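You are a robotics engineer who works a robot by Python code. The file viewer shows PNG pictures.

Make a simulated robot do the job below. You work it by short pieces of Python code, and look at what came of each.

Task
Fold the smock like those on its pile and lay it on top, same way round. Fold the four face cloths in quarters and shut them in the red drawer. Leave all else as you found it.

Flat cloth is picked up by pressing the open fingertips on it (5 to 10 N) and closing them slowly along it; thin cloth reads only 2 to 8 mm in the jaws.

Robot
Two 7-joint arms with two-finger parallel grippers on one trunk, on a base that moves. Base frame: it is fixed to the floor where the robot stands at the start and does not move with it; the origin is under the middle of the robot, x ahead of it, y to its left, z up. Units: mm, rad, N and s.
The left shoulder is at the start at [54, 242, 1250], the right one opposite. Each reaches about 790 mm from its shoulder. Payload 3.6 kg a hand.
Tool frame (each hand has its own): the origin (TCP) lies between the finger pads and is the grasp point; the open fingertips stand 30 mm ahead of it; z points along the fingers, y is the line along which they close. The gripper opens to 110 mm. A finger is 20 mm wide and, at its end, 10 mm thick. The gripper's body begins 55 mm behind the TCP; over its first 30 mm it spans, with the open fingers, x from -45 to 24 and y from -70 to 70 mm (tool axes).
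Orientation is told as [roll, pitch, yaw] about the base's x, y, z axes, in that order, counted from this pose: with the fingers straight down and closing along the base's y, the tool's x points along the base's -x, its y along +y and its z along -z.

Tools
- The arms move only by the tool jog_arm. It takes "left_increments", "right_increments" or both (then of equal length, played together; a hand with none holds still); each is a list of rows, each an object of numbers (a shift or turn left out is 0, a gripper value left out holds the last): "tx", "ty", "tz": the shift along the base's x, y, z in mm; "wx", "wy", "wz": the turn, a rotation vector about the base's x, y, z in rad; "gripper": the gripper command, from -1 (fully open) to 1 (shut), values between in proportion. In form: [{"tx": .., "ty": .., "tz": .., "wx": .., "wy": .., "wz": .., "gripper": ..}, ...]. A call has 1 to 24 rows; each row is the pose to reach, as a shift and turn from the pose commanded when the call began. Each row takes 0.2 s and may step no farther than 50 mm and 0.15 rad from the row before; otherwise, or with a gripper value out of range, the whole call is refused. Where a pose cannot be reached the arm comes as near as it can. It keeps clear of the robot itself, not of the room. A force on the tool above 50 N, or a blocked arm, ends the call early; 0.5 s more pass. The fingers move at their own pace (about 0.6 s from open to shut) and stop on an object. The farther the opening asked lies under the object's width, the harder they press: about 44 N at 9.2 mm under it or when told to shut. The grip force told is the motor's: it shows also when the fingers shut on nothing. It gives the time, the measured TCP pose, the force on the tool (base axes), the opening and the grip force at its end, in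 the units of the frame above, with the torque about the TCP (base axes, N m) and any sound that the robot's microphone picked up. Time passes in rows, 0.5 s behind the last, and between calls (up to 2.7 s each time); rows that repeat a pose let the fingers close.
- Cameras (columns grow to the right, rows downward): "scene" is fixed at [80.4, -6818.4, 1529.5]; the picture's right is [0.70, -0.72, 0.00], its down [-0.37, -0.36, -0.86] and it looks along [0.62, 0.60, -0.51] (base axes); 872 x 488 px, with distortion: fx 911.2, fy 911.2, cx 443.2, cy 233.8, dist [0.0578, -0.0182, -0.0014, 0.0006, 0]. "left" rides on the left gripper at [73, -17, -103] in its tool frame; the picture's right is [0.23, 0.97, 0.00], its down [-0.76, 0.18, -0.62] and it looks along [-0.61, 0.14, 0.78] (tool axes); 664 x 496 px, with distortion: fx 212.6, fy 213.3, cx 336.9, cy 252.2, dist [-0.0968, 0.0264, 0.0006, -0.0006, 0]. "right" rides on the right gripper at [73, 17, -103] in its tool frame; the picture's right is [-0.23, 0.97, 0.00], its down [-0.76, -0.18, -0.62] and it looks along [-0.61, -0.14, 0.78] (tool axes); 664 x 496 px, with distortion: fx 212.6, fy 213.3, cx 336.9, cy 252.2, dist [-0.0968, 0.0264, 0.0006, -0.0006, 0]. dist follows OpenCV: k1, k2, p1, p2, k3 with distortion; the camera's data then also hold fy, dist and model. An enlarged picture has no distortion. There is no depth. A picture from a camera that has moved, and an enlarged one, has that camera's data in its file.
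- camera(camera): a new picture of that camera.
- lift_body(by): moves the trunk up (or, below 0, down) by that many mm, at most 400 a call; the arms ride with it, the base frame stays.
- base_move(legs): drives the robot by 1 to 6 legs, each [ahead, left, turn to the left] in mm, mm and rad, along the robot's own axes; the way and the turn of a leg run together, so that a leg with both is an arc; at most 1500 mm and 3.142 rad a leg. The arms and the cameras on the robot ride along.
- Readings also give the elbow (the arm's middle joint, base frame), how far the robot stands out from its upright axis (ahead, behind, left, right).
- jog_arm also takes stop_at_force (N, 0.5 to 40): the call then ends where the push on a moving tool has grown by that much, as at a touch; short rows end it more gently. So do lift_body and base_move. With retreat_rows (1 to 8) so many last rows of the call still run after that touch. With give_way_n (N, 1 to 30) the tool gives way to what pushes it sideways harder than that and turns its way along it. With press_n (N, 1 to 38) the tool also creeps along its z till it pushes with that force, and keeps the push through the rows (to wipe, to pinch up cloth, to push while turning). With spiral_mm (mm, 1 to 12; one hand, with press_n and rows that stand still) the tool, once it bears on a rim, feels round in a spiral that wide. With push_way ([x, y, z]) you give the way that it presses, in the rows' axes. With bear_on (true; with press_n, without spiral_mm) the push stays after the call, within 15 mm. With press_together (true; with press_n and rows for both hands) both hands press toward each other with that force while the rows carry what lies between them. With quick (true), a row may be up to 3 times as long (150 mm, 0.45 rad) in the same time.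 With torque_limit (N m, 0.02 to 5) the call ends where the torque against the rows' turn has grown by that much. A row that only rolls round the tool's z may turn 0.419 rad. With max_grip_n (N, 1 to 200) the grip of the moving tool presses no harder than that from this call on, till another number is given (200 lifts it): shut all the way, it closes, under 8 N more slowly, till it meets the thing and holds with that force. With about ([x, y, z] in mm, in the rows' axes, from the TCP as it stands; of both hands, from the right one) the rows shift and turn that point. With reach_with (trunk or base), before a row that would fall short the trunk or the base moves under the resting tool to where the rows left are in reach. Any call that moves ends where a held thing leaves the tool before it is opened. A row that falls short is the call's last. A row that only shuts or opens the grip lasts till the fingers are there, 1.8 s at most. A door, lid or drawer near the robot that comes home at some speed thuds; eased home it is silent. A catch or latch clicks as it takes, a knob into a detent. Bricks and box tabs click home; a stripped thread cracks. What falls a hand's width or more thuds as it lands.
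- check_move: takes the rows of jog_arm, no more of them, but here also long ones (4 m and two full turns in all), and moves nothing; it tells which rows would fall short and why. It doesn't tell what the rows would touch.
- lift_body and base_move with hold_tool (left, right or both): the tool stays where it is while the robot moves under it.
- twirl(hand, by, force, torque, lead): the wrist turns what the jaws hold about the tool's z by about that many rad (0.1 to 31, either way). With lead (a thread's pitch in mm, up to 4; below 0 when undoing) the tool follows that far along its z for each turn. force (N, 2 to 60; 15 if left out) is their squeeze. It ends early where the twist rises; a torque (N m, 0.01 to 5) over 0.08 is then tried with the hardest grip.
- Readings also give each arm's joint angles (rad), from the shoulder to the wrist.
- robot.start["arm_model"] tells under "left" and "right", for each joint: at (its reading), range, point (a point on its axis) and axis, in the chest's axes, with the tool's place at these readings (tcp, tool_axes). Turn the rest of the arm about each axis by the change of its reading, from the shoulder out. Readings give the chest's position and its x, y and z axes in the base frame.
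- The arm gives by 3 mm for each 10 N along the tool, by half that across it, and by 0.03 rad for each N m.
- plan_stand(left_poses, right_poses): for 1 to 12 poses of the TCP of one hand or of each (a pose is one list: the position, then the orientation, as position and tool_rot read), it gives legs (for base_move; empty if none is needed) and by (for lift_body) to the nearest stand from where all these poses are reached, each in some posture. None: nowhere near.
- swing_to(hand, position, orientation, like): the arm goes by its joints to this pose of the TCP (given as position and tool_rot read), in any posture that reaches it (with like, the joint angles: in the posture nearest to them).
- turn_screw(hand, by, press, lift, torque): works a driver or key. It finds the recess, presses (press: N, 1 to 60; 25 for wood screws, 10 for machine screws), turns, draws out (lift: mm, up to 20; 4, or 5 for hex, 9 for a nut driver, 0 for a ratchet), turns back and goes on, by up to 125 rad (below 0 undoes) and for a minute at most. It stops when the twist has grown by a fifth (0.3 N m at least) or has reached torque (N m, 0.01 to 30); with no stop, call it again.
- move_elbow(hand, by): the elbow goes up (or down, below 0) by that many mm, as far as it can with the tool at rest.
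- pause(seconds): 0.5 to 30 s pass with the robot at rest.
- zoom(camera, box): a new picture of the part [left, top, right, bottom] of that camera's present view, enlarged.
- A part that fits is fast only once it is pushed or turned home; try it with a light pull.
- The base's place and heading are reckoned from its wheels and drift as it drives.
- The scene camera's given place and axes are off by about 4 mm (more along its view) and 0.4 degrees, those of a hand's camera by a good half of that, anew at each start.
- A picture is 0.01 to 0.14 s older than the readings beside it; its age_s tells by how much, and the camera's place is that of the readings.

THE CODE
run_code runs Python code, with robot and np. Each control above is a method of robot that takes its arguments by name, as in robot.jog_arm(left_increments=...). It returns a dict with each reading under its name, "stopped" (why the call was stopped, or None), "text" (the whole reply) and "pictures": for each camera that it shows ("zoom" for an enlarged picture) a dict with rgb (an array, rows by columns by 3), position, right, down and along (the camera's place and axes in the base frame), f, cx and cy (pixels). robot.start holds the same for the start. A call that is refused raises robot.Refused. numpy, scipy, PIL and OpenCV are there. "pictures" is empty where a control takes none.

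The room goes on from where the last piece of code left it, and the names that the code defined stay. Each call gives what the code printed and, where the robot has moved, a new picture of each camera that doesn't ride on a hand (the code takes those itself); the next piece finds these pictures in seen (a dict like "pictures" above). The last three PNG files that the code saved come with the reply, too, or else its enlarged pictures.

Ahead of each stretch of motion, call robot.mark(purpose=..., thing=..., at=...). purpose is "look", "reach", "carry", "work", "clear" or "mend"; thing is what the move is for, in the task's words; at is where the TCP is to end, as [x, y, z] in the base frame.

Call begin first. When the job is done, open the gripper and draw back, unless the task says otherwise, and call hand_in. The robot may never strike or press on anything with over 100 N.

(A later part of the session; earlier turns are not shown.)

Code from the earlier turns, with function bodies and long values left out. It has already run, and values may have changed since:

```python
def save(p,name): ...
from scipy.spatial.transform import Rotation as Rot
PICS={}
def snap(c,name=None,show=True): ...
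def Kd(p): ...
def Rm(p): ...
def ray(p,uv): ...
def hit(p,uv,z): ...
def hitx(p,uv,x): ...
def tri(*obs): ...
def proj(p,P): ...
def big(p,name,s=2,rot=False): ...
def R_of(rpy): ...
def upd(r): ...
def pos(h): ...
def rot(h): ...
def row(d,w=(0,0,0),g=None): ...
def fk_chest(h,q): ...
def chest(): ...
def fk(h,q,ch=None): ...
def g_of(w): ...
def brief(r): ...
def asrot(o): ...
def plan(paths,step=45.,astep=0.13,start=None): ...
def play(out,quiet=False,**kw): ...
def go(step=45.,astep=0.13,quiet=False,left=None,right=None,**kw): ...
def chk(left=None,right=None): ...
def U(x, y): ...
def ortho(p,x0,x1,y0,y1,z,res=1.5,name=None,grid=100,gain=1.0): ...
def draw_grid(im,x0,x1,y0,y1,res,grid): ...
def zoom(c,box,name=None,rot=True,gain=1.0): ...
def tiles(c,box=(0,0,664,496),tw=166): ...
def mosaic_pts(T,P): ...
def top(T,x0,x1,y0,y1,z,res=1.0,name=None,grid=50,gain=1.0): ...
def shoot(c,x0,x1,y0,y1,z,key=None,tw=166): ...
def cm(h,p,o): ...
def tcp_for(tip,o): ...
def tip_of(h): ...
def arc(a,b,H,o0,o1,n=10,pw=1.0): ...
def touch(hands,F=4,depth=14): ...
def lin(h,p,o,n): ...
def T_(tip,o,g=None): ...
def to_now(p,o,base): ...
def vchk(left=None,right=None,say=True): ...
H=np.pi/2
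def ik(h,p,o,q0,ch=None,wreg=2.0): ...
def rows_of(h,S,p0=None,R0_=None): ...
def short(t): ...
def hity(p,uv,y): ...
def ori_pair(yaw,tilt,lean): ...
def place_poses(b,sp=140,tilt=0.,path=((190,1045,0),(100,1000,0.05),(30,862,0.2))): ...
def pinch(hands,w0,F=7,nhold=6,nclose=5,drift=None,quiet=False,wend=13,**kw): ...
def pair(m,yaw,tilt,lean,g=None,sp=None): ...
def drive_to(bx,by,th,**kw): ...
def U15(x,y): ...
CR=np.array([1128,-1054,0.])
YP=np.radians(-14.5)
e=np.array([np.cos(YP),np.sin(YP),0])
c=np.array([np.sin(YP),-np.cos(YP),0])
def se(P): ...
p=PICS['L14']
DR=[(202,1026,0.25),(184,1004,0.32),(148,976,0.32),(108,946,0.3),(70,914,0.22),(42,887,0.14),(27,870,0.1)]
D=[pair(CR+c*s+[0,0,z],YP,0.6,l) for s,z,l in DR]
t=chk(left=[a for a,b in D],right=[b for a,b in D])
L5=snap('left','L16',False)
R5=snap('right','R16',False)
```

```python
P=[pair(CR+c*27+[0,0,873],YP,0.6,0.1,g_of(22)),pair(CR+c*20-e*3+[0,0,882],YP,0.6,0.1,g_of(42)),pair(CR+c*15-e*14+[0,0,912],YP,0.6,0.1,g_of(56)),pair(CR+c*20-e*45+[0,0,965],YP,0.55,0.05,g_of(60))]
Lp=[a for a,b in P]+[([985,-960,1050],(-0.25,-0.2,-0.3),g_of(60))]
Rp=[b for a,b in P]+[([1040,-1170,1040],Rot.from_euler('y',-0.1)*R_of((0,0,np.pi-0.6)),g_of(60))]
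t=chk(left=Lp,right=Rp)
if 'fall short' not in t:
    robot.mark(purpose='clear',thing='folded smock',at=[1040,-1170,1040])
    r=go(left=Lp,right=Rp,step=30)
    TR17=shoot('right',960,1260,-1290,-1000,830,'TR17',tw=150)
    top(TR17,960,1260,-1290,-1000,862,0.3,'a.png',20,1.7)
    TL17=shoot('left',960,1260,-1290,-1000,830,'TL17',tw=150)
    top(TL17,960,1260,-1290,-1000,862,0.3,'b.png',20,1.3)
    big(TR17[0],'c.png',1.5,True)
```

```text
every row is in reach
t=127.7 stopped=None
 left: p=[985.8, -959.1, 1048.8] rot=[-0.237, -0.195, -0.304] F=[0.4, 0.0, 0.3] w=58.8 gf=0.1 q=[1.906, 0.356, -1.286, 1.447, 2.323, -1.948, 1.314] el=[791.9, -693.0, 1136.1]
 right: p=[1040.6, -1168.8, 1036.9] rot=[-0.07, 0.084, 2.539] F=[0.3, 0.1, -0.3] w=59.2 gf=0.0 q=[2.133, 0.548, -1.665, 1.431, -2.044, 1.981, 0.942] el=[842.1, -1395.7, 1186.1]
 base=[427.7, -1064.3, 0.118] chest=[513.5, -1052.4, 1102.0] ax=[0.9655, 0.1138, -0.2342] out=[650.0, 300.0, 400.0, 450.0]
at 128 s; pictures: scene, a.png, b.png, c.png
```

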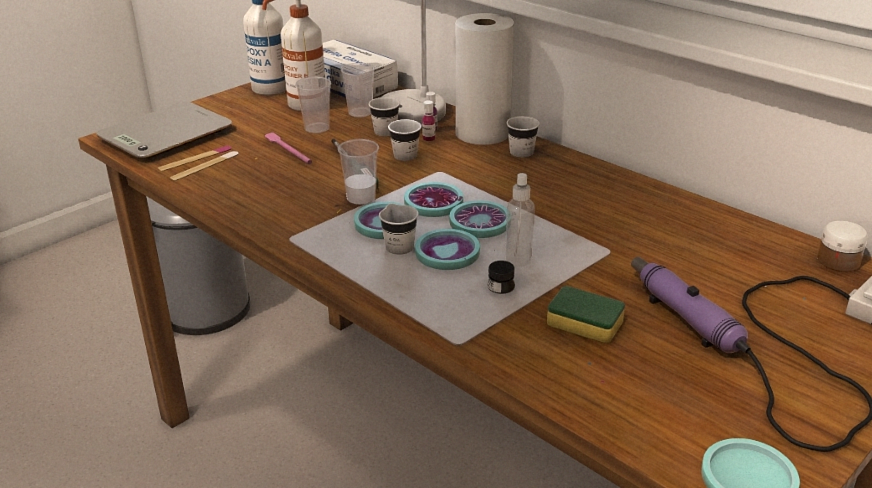

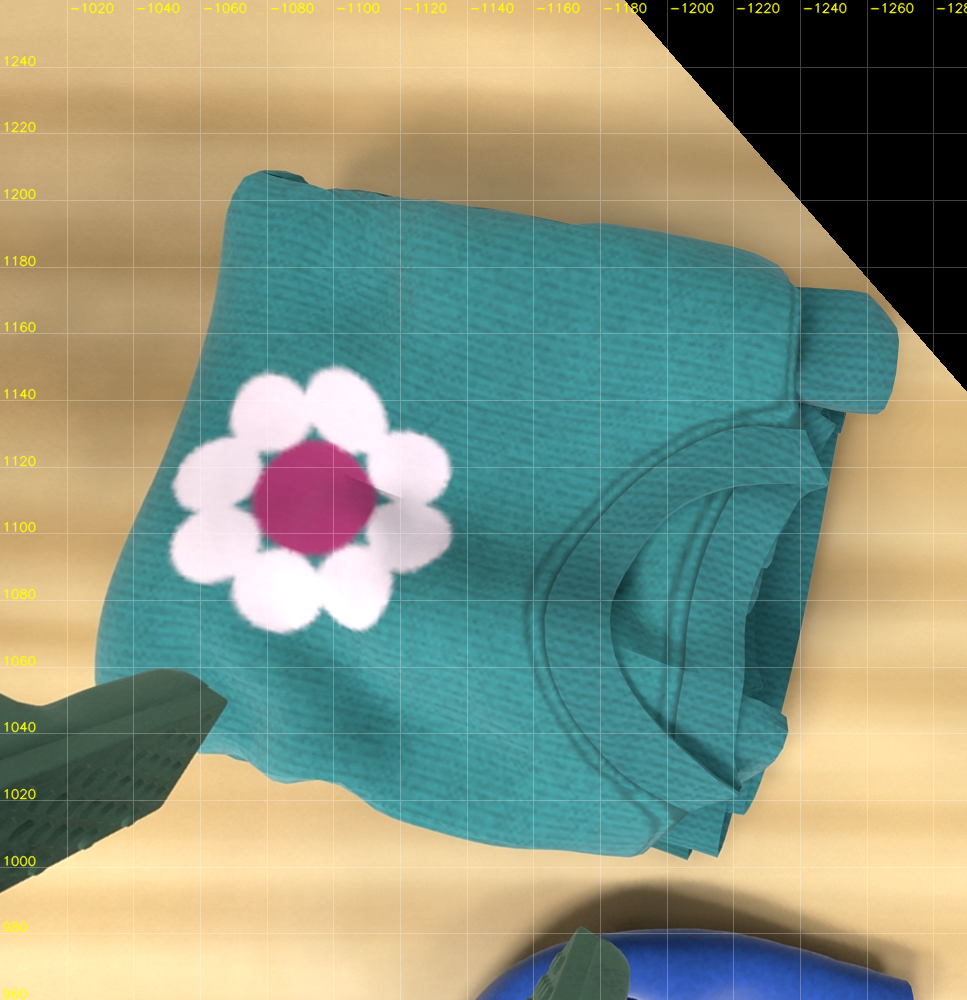

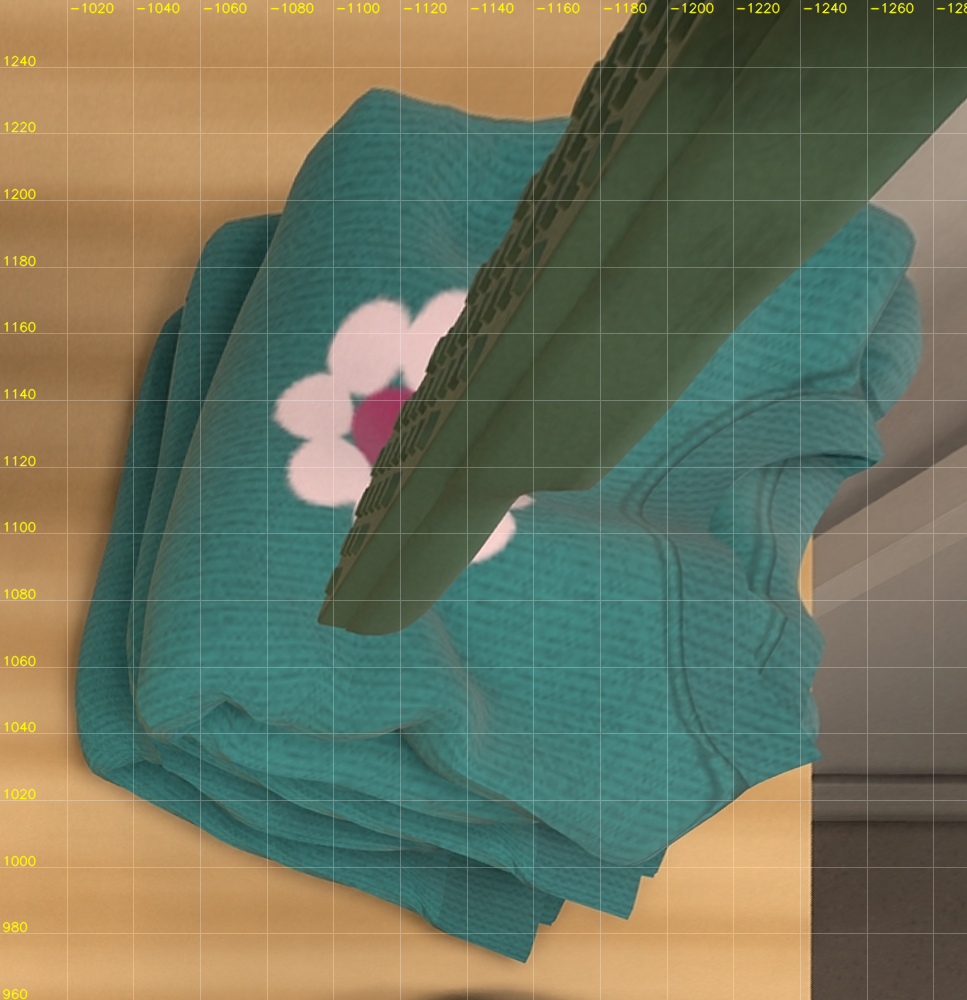

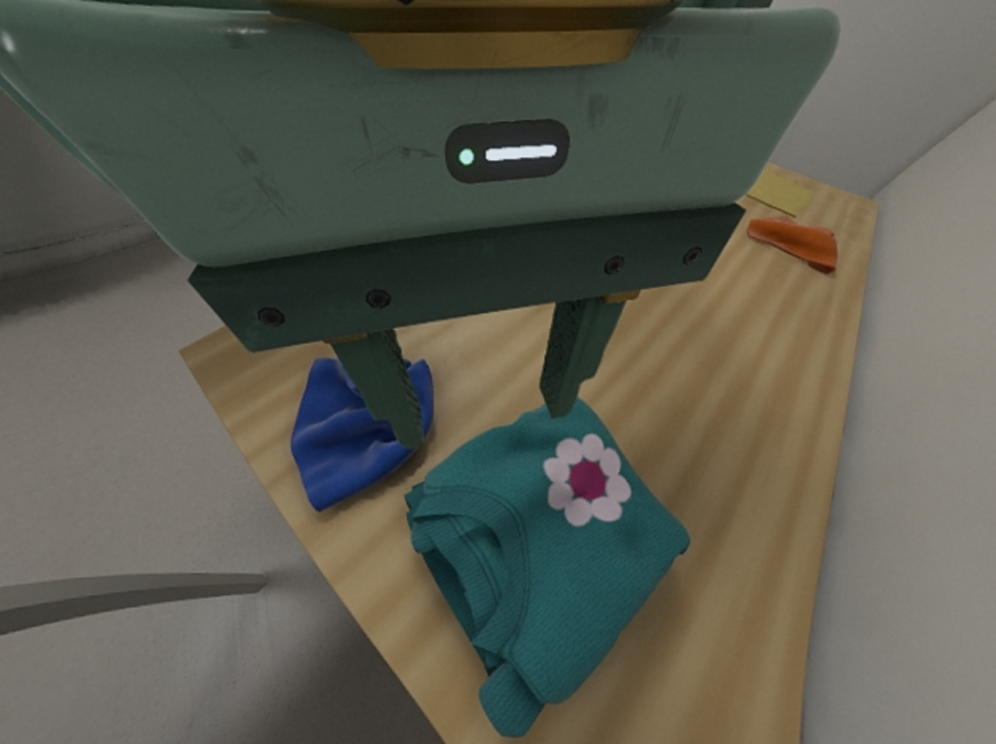

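```python
zoom('right',[190,0,430,240],'z0',gain=1.7)
big(TL17[0],'a.png',1.5,True)
TR18=shoot('right',740,1020,-1310,-1020,805,'TR18',tw=130)
top(TR18,740,1020,-1310,-1020,815,0.3,'b.png',20,1.9)
print(tri((TR17[0],tuple(proj(TR17[0],np.array([1110,-1094,862.])))),(TL17[0],tuple(proj(TL17[0],np.array([1130,-1124,862.]))))))
```

```text
(array([ 1107.8, -1105.5,   887.5]), [0.7, 0.7])
at 128 s; pictures: z0.png, a.png, b.png
```

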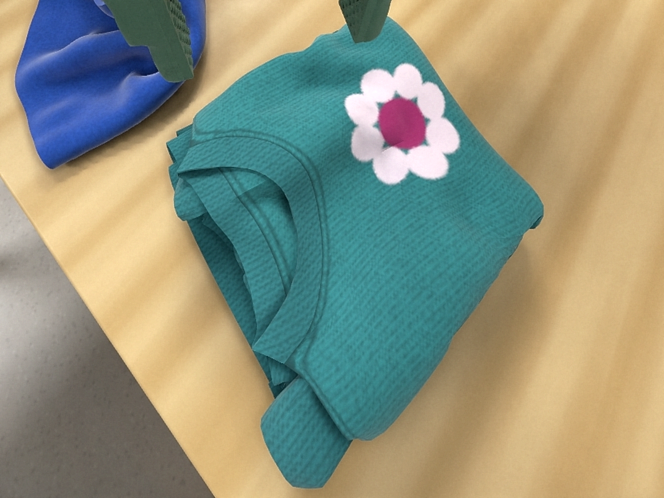

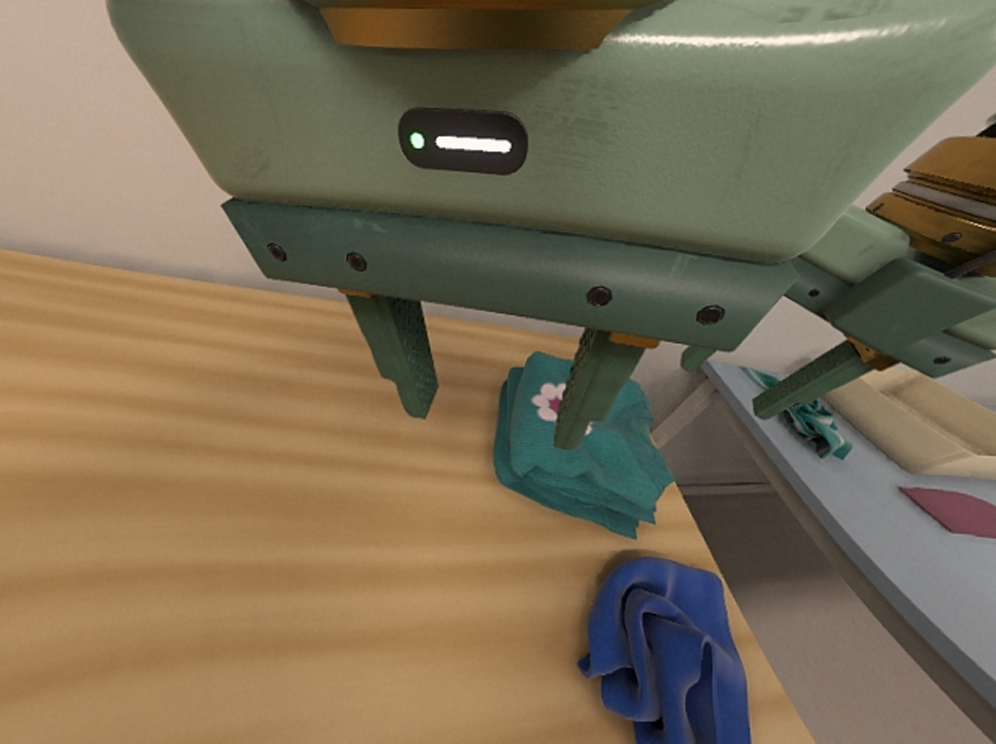

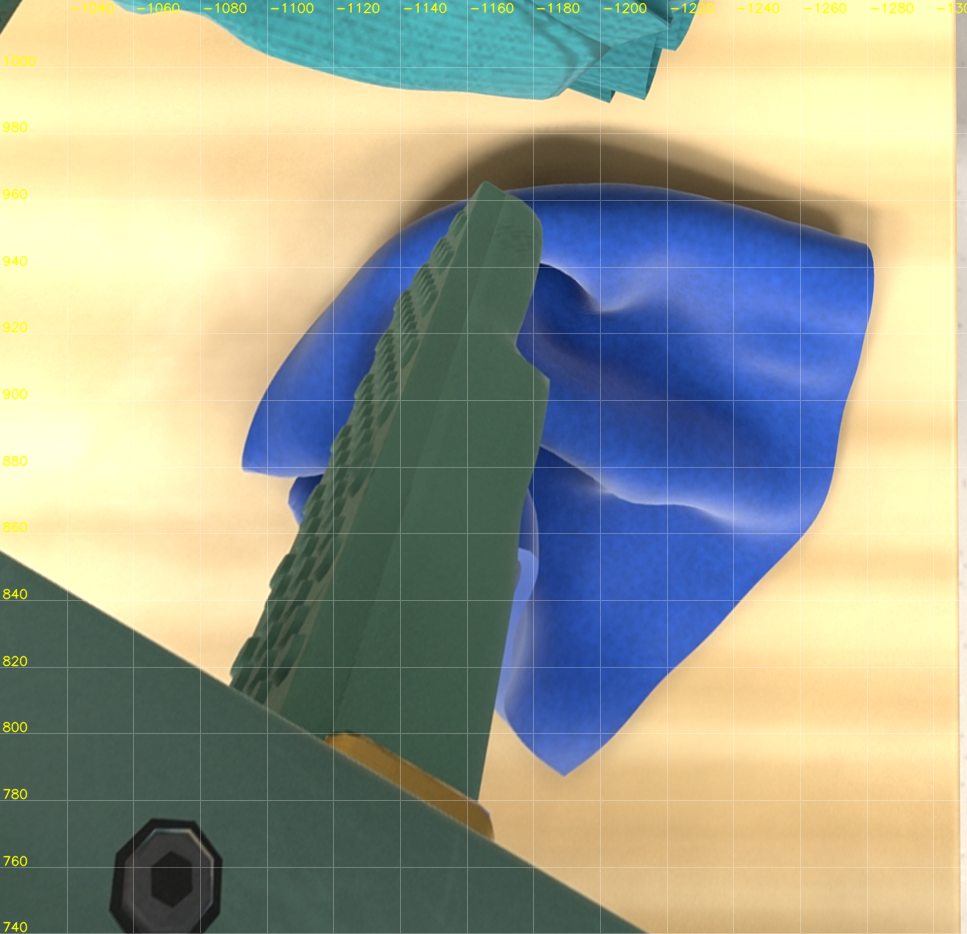

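```python
Rp=[([900,-1190,990],(0,0,2.0),g_of(46)),([808,-1192,905],(0,0,H),g_of(44))]
Lp=[([930,-900,1040],(-0.1,-0.1,-0.7),g_of(50)),([860,-860,1020],(0,0,-1.1),g_of(44))]
t=chk(left=Lp,right=Rp)
if 'fall short' not in t:
    robot.mark(purpose='reach',thing='blue face cloth',at=[805,-1192,905])
    r=go(left=Lp,right=Rp)
    TR19=shoot('right',750,900,-1270,-1120,808,'TR19',tw=200)
    top(TR19,740,920,-1290,-1100,808,0.25,'a.png',20,1.9)
    big(TR19[0],'b.png',1.5,True)
```

```text
every row is in reach
t=130.3 stopped=None
 left: p=[860.3, -858.7, 1019.3] rot=[-0.005, -0.005, -1.096] F=[0.2, 0.1, 0.1] w=45.6 gf=0.0 q=[1.909, 0.681, -1.319, 1.988, 2.618, -2.293, 0.969] el=[738.9, -605.9, 1131.9]
 right: p=[808.8, -1191.7, 905.0] rot=[0.007, -0.002, 1.569] F=[0.0, 0.3, 0.3] w=42.8 gf=0.0 q=[1.693, 0.864, -1.459, 2.417, -2.262, 2.012, 2.569] el=[808.3, -1481.0, 1076.1]
 base=[427.7, -1064.3, 0.118] chest=[513.4, -1052.3, 1102.1] ax=[0.9655, 0.1137, -0.2341] out=[510.0, 300.0, 490.0, 520.0]
at 130 s; pictures: scene, a.png, b.png
```

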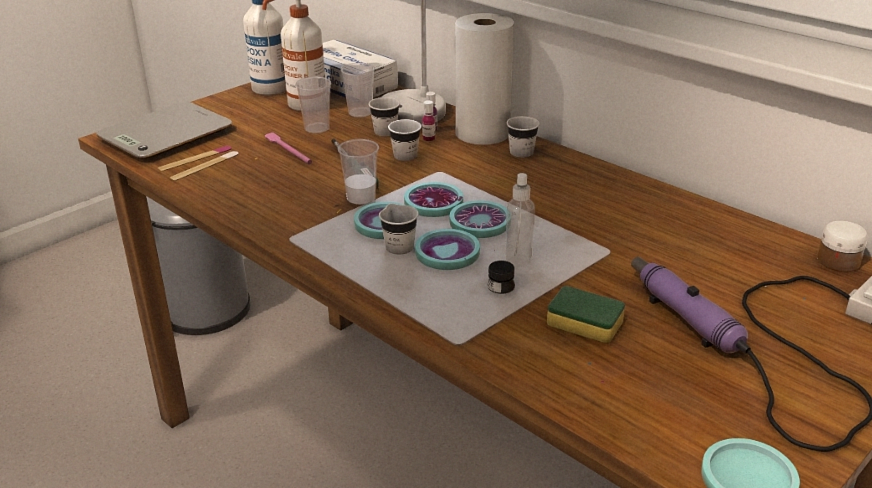

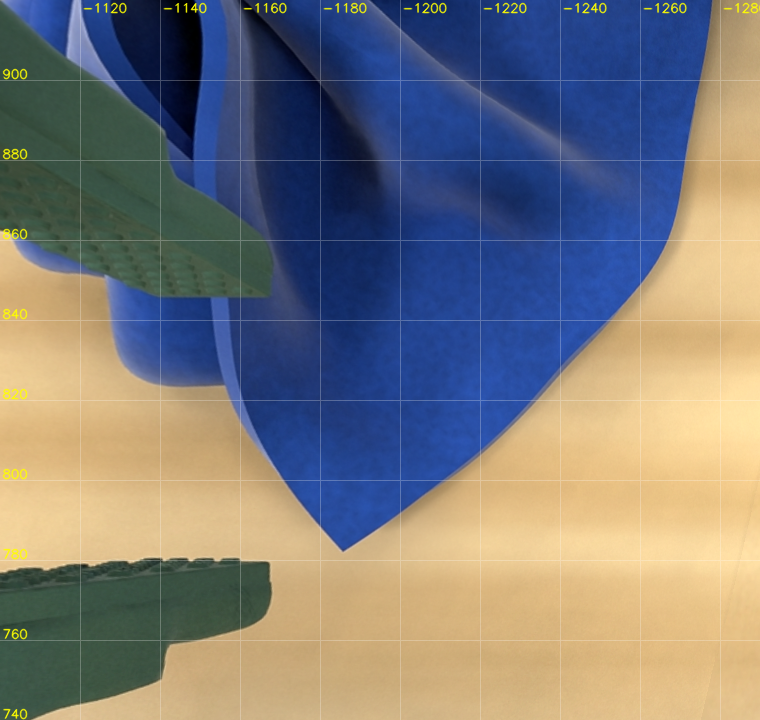

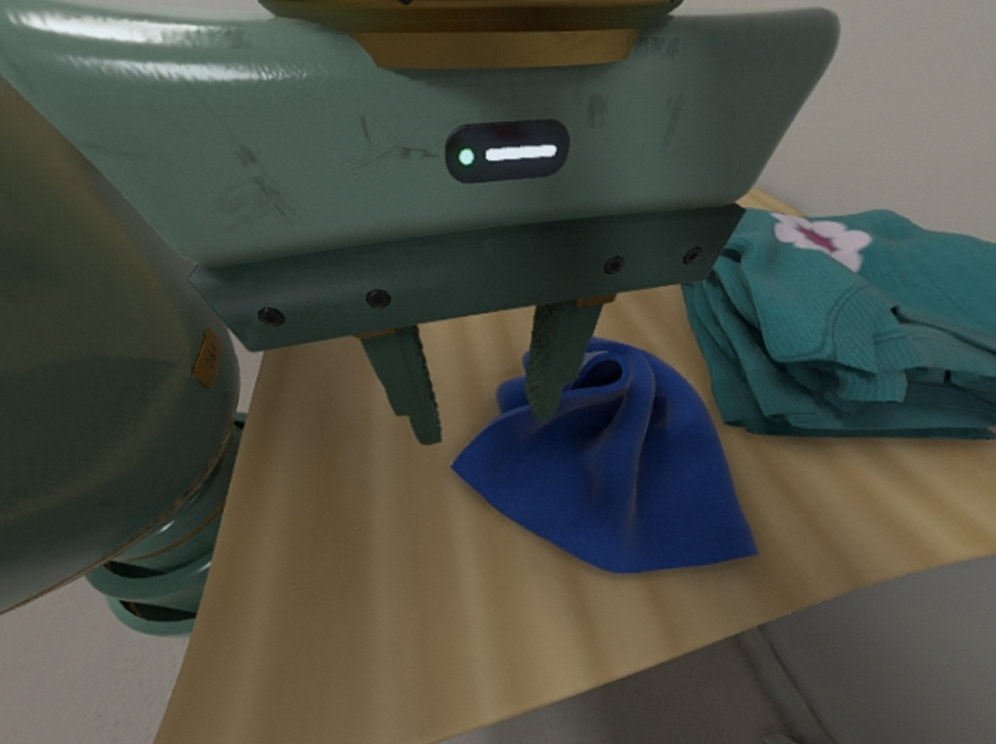

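```python
robot.mark(purpose='reach',thing='blue face cloth',at=[801,-1190,834])
r=go(right=[([801,-1190,860],(0,0,H),g_of(44)),([801,-1190,840],(0,0,H),g_of(44))],step=25,quiet=True)
robot.mark(purpose='work',thing='blue face cloth',at=[811,-1190,833])
r=pinch(['right'],44,7,nhold=7,nclose=5,drift={'right':(10,0,0)},wend=16)
zoom('right',[200,100,460,295],'z1',gain=1.9)
```

```text
t=134.6 stopped=None
 left: p=[859.8, -858.7, 1019.6] rot=[-0.004, -0.005, -1.096] F=[0.1, -0.1, 0.0] w=45.6 gf=0.0 q=[1.909, 0.681, -1.319, 1.988, 2.618, -2.293, 0.969] el=[740.1, -605.8, 1131.8]
 right: p=[808.9, -1190.2, 831.7] rot=[-0.007, 0.0, 1.569] F=[-2.2, 0.5, 7.1] w=5.8 gf=4.8 q=[1.525, 0.855, -1.578, 2.382, -2.47, 1.888, 2.615] el=[802.1, -1479.0, 1034.9]
 base=[427.7, -1064.3, 0.118] chest=[512.7, -1052.1, 1102.4] ax=[0.9657, 0.1137, -0.2334] out=[510.0, 300.0, 490.0, 520.0]
at 135 s; pictures: scene, z1.png
```

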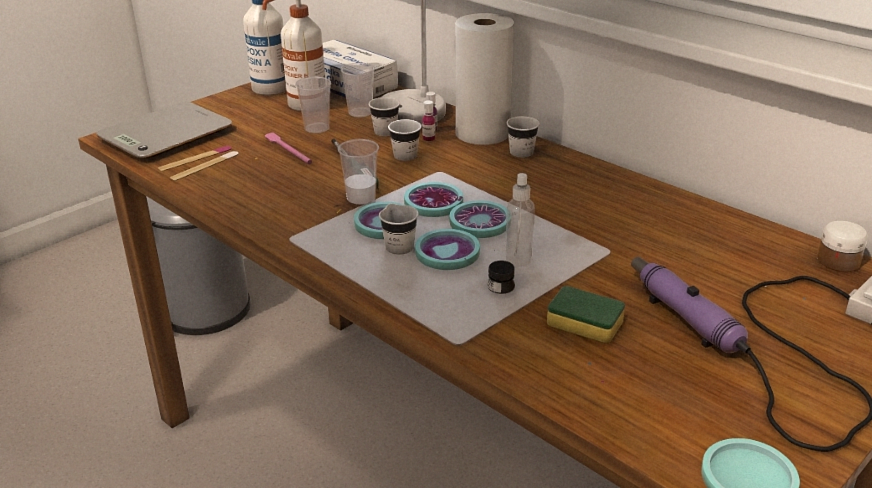

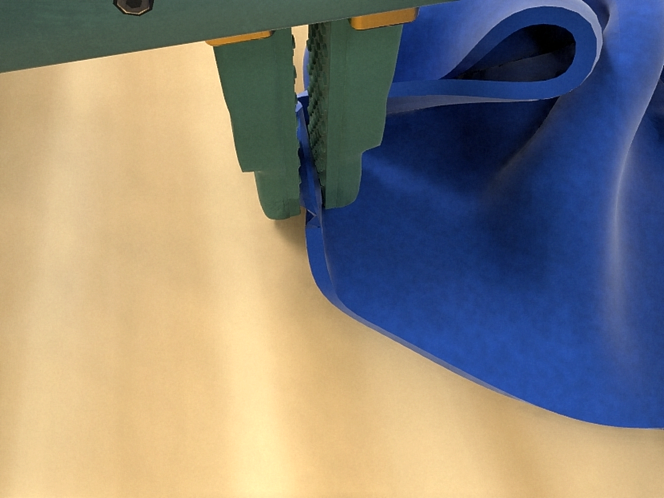

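```python
Rp=[([809,-1188,900],(0,0,H)),([812,-1175,1040],(0,0,H)),([850,-1140,1190],(0,0,H))]
Lp=[([855,-850,1020],(0,0,-1.2)),([850,-830,1020],(0,0,-1.35)),([850,-800,1020],(0,0,-1.5))]
t=chk(left=Lp,right=Rp)
if 'fall short' not in t:
    robot.mark(purpose='carry',thing='blue face cloth',at=[850,-1140,1190])
    r=go(left=Lp,right=Rp,step=35)
    L5=snap('left','L20',False);R5=snap('right','R20',False)
    big(L5,'a.png',1.5,True);big(R5,'b.png',1.5,True)
```

```text
every row is in reach
t=138.1 stopped=None
 left: p=[851.0, -801.1, 1020.2] rot=[-0.002, 0.004, -1.501] F=[0.3, 0.2, 0.0] w=45.6 gf=0.0 q=[1.906, 0.855, -1.3, 2.039, 2.663, -2.347, 0.48] el=[701.9, -568.0, 1126.1]
 right: p=[851.5, -1140.5, 1187.7] rot=[0.002, 0.004, 1.567] F=[0.1, 0.3, 0.0] w=5.8 gf=5.0 q=[2.402, 0.545, -1.372, 1.742, -1.948, 2.529, 2.056] el=[805.9, -1399.1, 1258.2]
 base=[427.7, -1064.3, 0.118] chest=[514.0, -1052.3, 1100.6] ax=[0.9651, 0.1137, -0.2359] out=[510.0, 300.0, 530.0, 450.0]
at 138 s; pictures: scene, a.png, b.png
```

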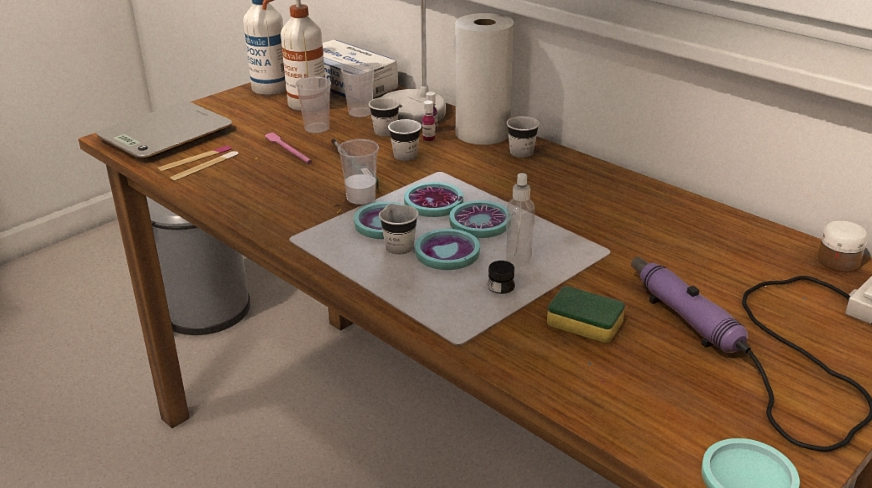

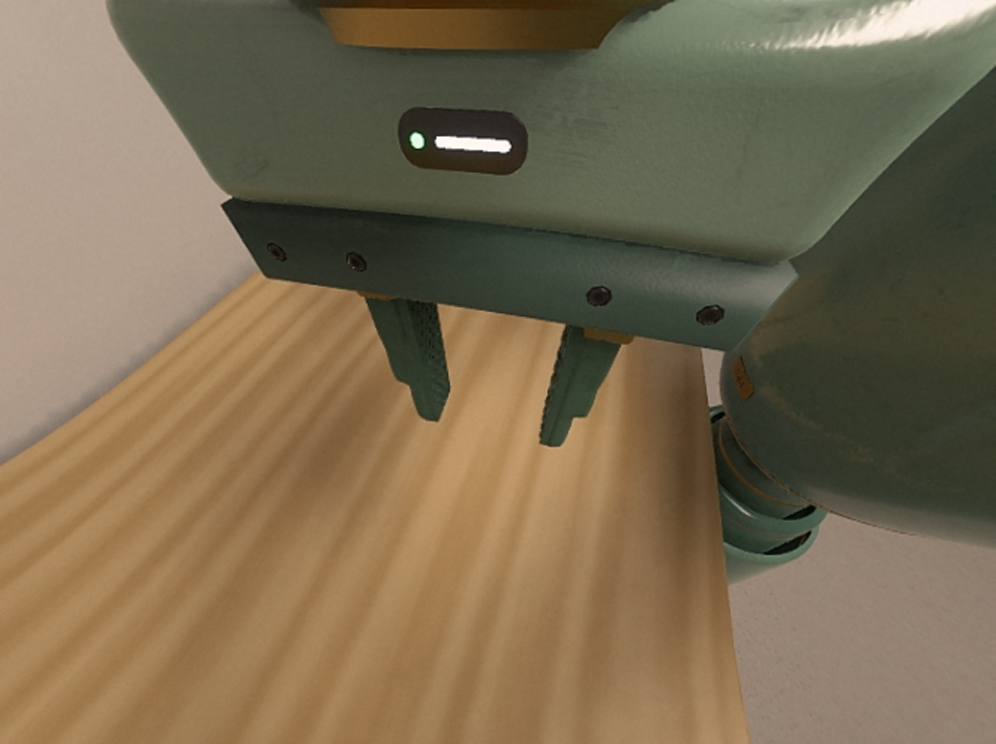

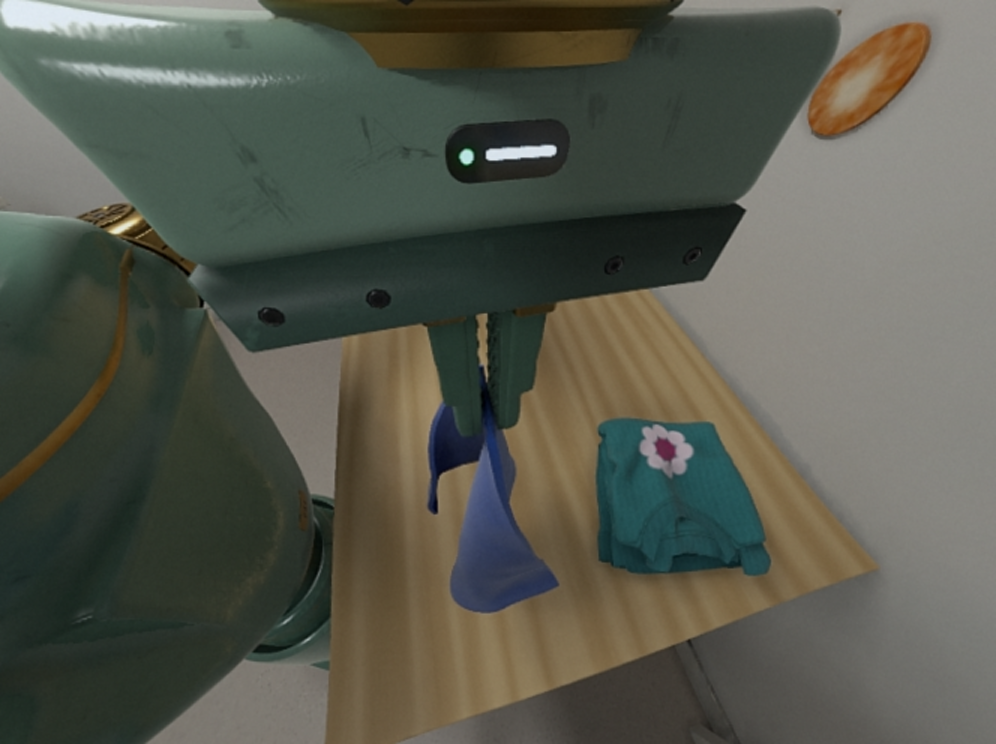

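```python
robot.mark(purpose='carry',thing='blue face cloth',at=[790,-650,1190])
r=drive_to(380,-520,0.0)
zoom('right',[230,60,450,260],'z1',gain=1.9)
R5=snap('right','R21',False);L5=snap('left','L21',False);big(R5,'b.png',1.5,True);big(L5,'a.png',1.5,True)
```

```text
t=142.2 stopped=None
 left: p=[833.3, -299.5, 1020.1] rot=[-0.002, 0.003, -1.623] F=[0.4, 0.1, 0.4] w=45.6 gf=0.1 q=[1.906, 0.855, -1.3, 2.04, 2.662, -2.347, 0.478] el=[713.9, -50.0, 1126.0]
 right: p=[792.6, -636.7, 1187.7] rot=[0.002, 0.004, 1.445] F=[0.1, 0.1, -0.5] w=5.8 gf=5.6 q=[2.402, 0.545, -1.372, 1.742, -1.948, 2.529, 2.054] el=[716.0, -888.0, 1257.7]
 base=[377.3, -507.6, -0.009] chest=[468.3, -508.1, 1100.6] ax=[0.9718, -0.0049, -0.2357] out=[510.0, 300.0, 530.0, 450.0]
at 143 s; pictures: scene, z1.png, b.png, a.png
```

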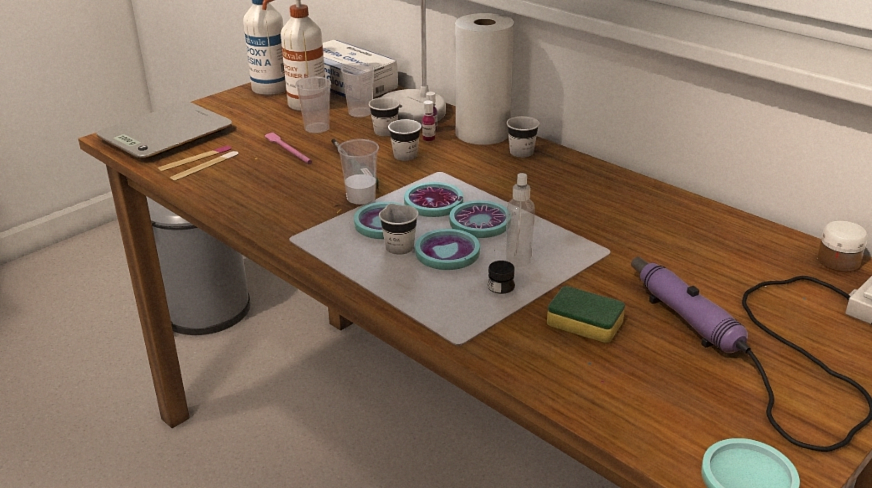

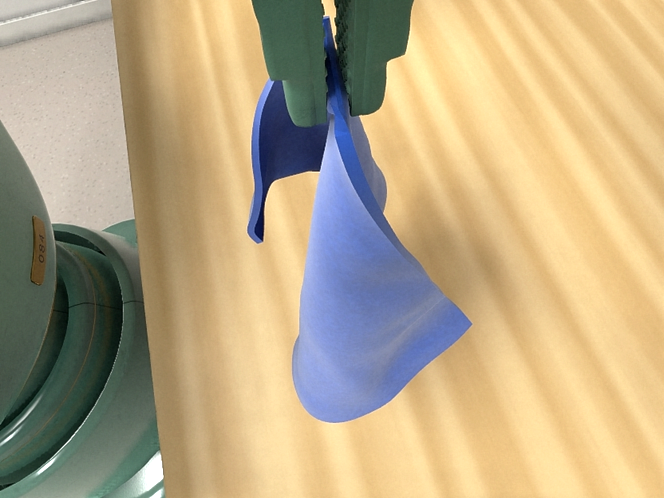

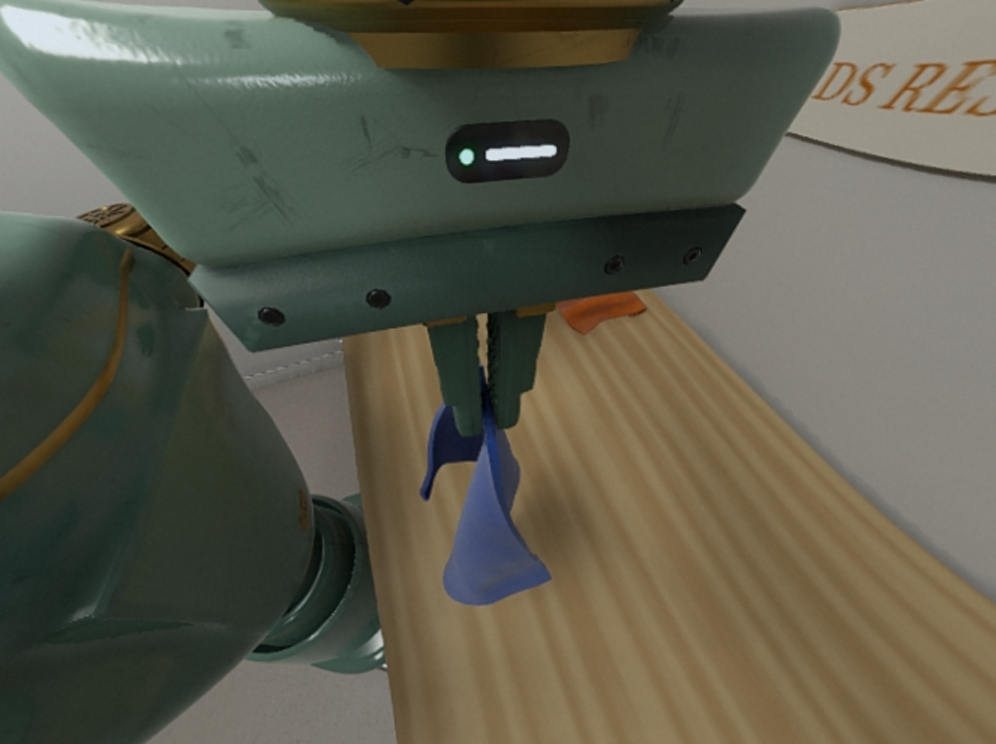

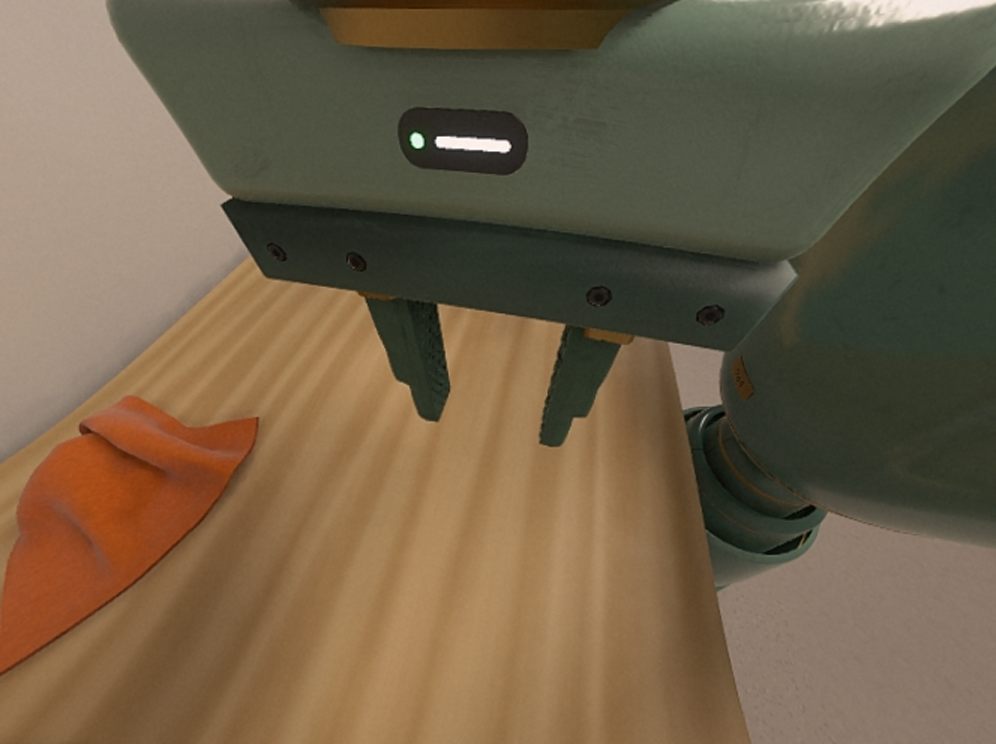

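```python
Rp=[([850,-450,1175],(0,0,H)),([850,-470,1130],(0,0,H)),([850,-560,1040],(0,0,H)),([850,-660,945],(0,0,H)),([850,-765,870],(0,0,H))]
Lp=[([840,-230,1030],(0,0,-H)),([840,-235,1030],(0,0,-H)),([845,-290,1030],(0,0,-H)),([850,-400,1020],(0,0,-H)),([850,-520,1000],(0,0,-H))]
t=chk(left=Lp,right=Rp)
if 'fall short' not in t:
    robot.mark(purpose='work',thing='blue face cloth',at=[850,-765,870])
    r=go(left=Lp,right=Rp,step=32)
    TL=shoot('left',680,1020,-760,-400,806,'TL22',tw=200)
    top(TL,660,1040,-790,-380,808,0.4,'a.png',20,1.6)
    R5=snap('right','R22',False);big(R5,'b.png',1.5,True)
```

```text
every row is in reach
t=151.6 stopped=None
 left: p=[850.3, -519.8, 999.7] rot=[0.002, 0.0, -1.569] F=[0.5, 0.1, 0.2] w=45.6 gf=0.1 q=[1.944, 0.183, -1.428, 1.649, 2.456, -2.14, 0.661] el=[798.1, -239.0, 1142.1]
 right: p=[850.1, -764.6, 869.8] rot=[0.005, -0.001, 1.574] F=[0.0, 0.3, -0.3] w=5.8 gf=5.4 q=[1.693, 0.998, -1.545, 2.035, -2.246, 1.861, 2.009] el=[678.0, -997.1, 1074.0]
 base=[377.3, -507.6, -0.009] chest=[469.2, -507.6, 1099.8] ax=[0.9715, -0.0049, -0.2369] out=[530.0, 300.0, 330.0, 550.0]
at 152 s; pictures: scene, a.png, b.png
```

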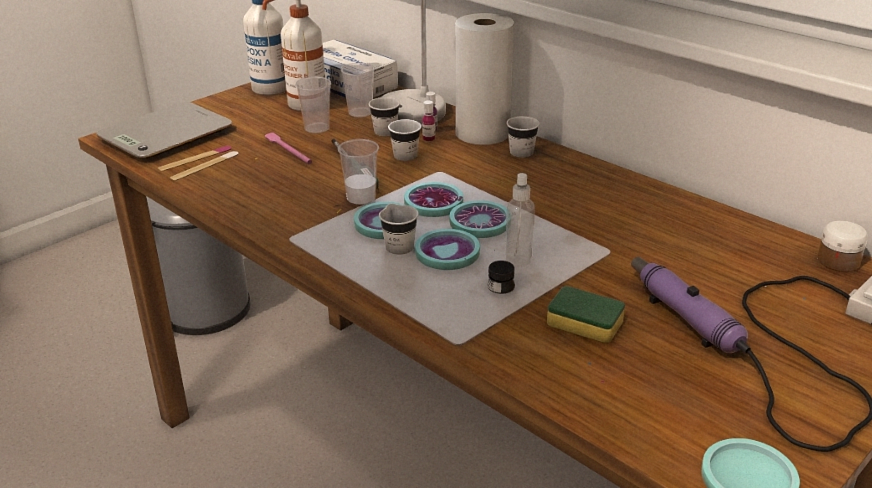

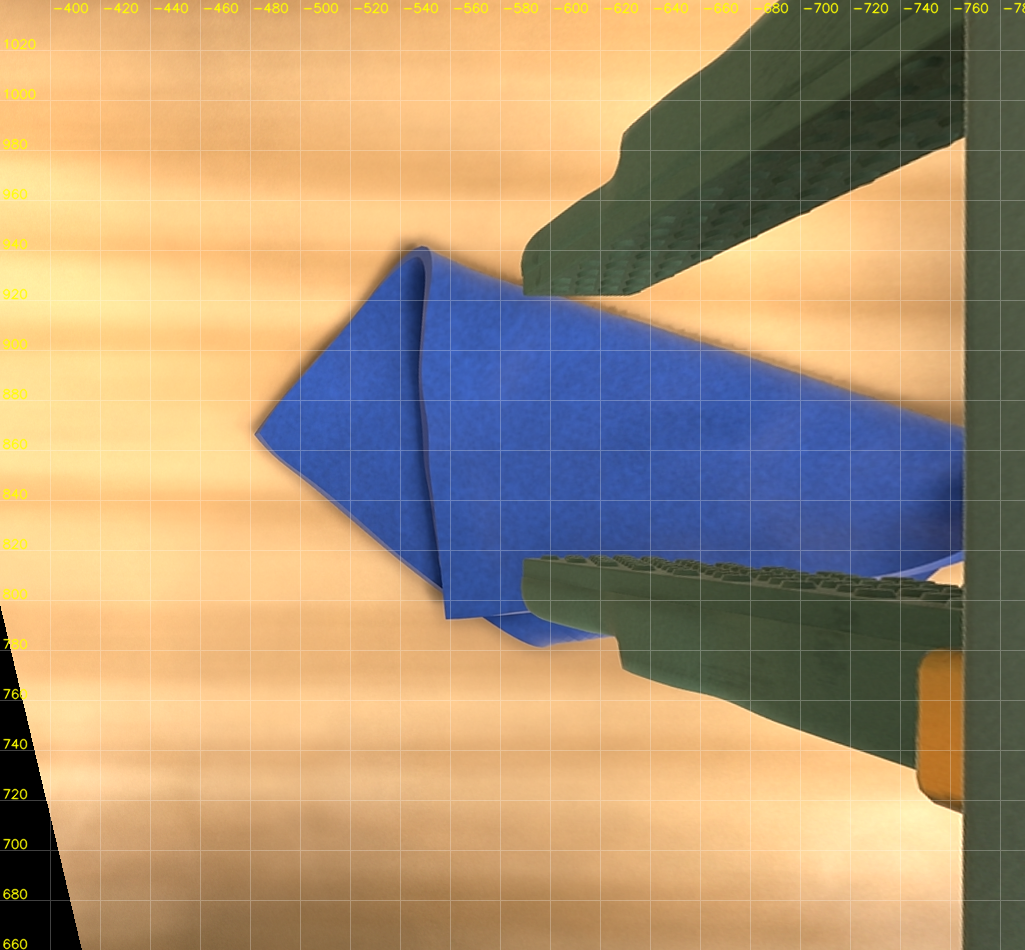

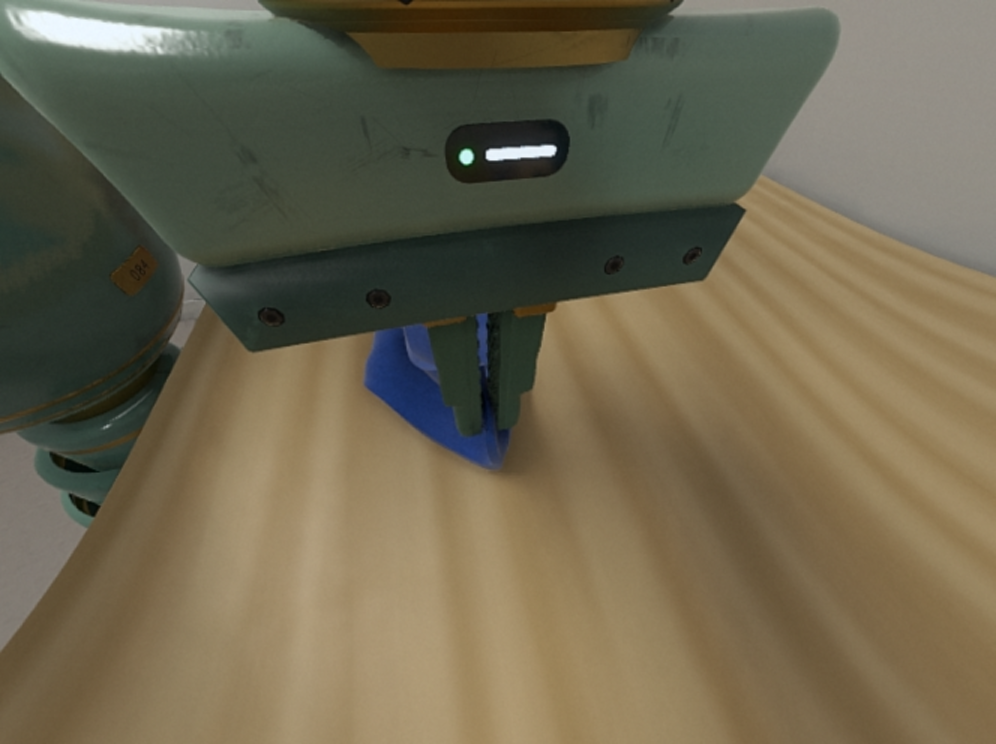

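```python
YB=-2.36
Lp=[([806,-566,915],(0,0,YB),g_of(44))]
t=chk(left=Lp)
if 'fall short' not in t:
    robot.mark(purpose='reach',thing='blue face cloth corner',at=[806,-566,915])
    r=go(left=Lp,step=30)
    TL=shoot('left',740,900,-660,-480,806,'TL23',tw=160)
    top(TL,730,900,-660,-470,808,0.2,'a.png',10,1.6)
    big(TL[0],'b.png',1.5,True)
```

```text
every row is in reach
t=153.7 stopped=None
 left: p=[806.2, -566.1, 915.0] rot=[-0.001, -0.001, -2.362] F=[0.4, 0.1, 0.3] w=45.6 gf=0.1 q=[1.62, 0.04, -1.351, 1.717, 2.232, -2.269, 0.101] el=[797.0, -283.0, 1043.1]
 right: p=[850.2, -764.1, 870.5] rot=[0.005, -0.001, 1.574] F=[0.0, 0.7, 0.0] w=5.8 gf=5.1 q=[1.693, 0.997, -1.545, 2.033, -2.246, 1.862, 2.009] el=[677.9, -996.0, 1073.9]
 base=[377.3, -507.6, -0.009] chest=[469.1, -507.5, 1100.0] ax=[0.9716, -0.0049, -0.2367] out=[530.0, 300.0, 300.0, 550.0]
at 154 s; pictures: scene, a.png, b.png
```

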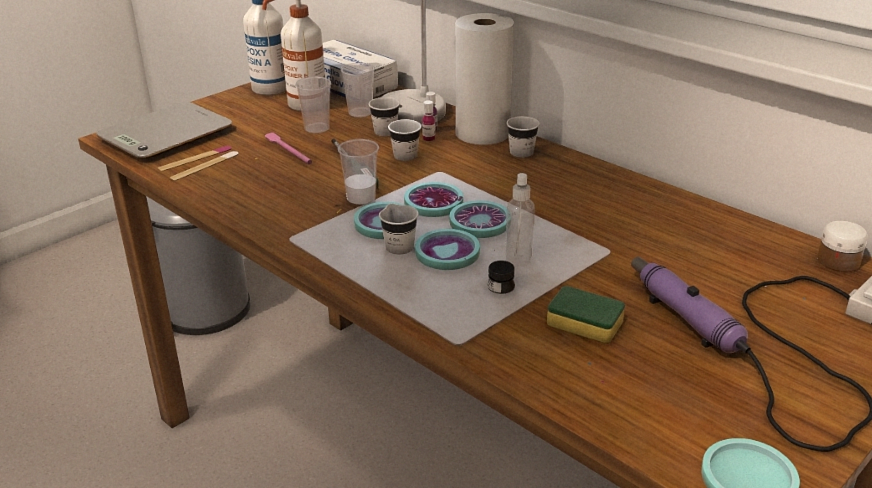

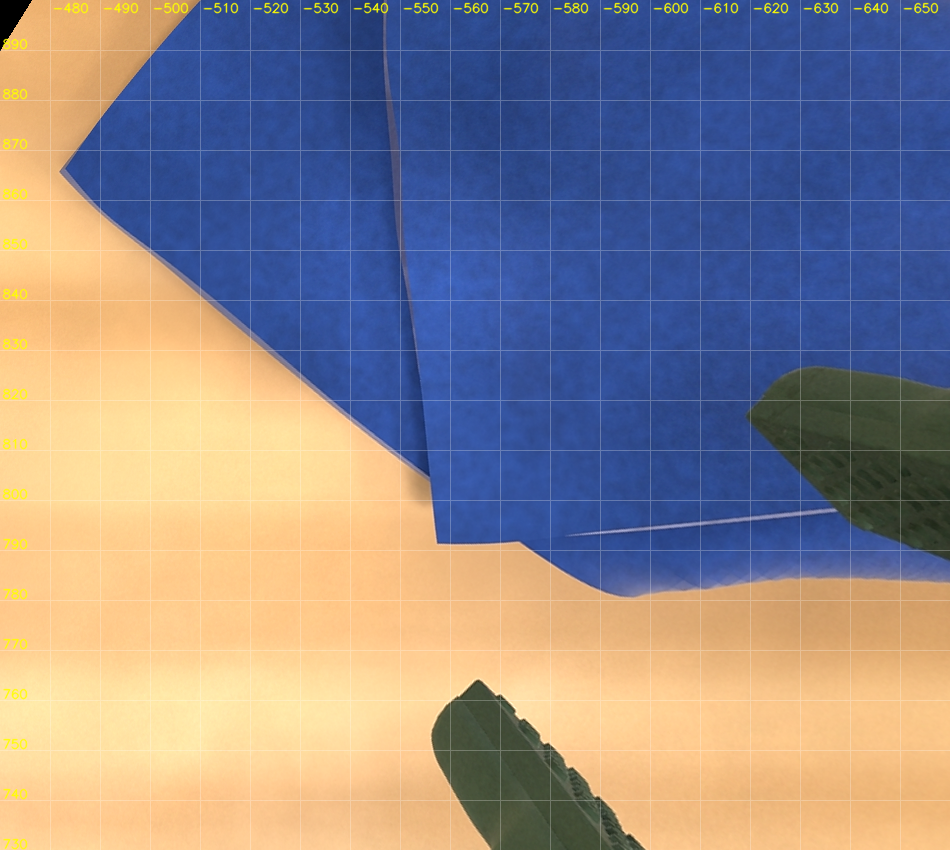

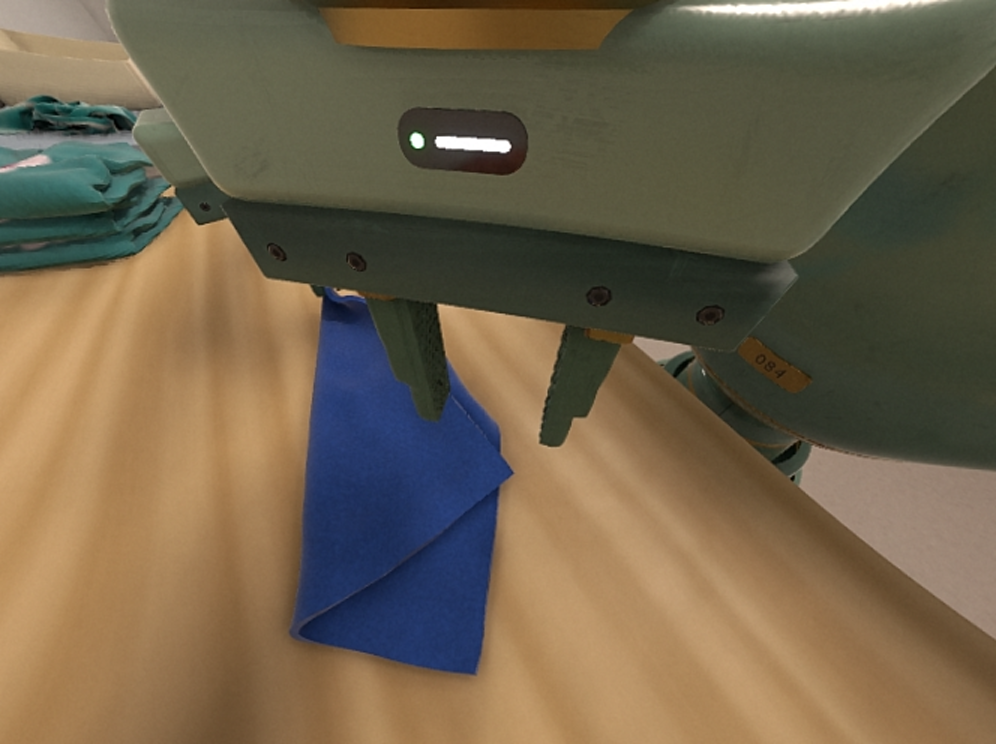

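```python
def tri2(*obs):
    "obs: (picture or tile list, (x,y,z) seen in its top view)"
    A=np.zeros((3,3));b=np.zeros(3);L=[]
    for T,P in obs:
        p=T[0] if isinstance(T,list) else T
        o=np.array(p['position'],float);v=np.array(P,float)-o;v/=np.linalg.norm(v);M=np.eye(3)-np.outer(v,v);A+=M;b+=M@o;L.append((o,M))
    X=np.linalg.solve(A,b);return X,[round(float(np.linalg.norm(M@(X-o))),1) for o,M in L]
print('B',tri2((PICS['TL22'],(792.5,-558.5,808)),(PICS['TL23'],(791.3,-557.3,808))))
print('C',tri2((PICS['TL22'],(866.5,-482,808)),(PICS['TL23'],(865.8,-482,808))))
print('fold',tri2((PICS['TL22'],(781.3,-596,808)),(PICS['TL23'],(780.7,-595.5,808))))
print(PICS['TL22'][0]['position'],PICS['TL23'][0]['position'])
zoom('left',[270,120,400,218],'z0',gain=1.8)
zoom('right',[340,220,460,310],'z1',gain=2.0)
```

```text
B (array([ 793.8, -554.7,  817.9]), [0.0, 0.0])
C (array([ 866.1, -482. ,  808.3]), [0.3, 0.3])
fold (array([ 782.2, -593.3,  813. ]), [0.1, 0.1])
[ 832.1 -446.  1101.8] [ 845.3 -502.1 1016.7]
at 154 s; pictures: z0.png, z1.png
```

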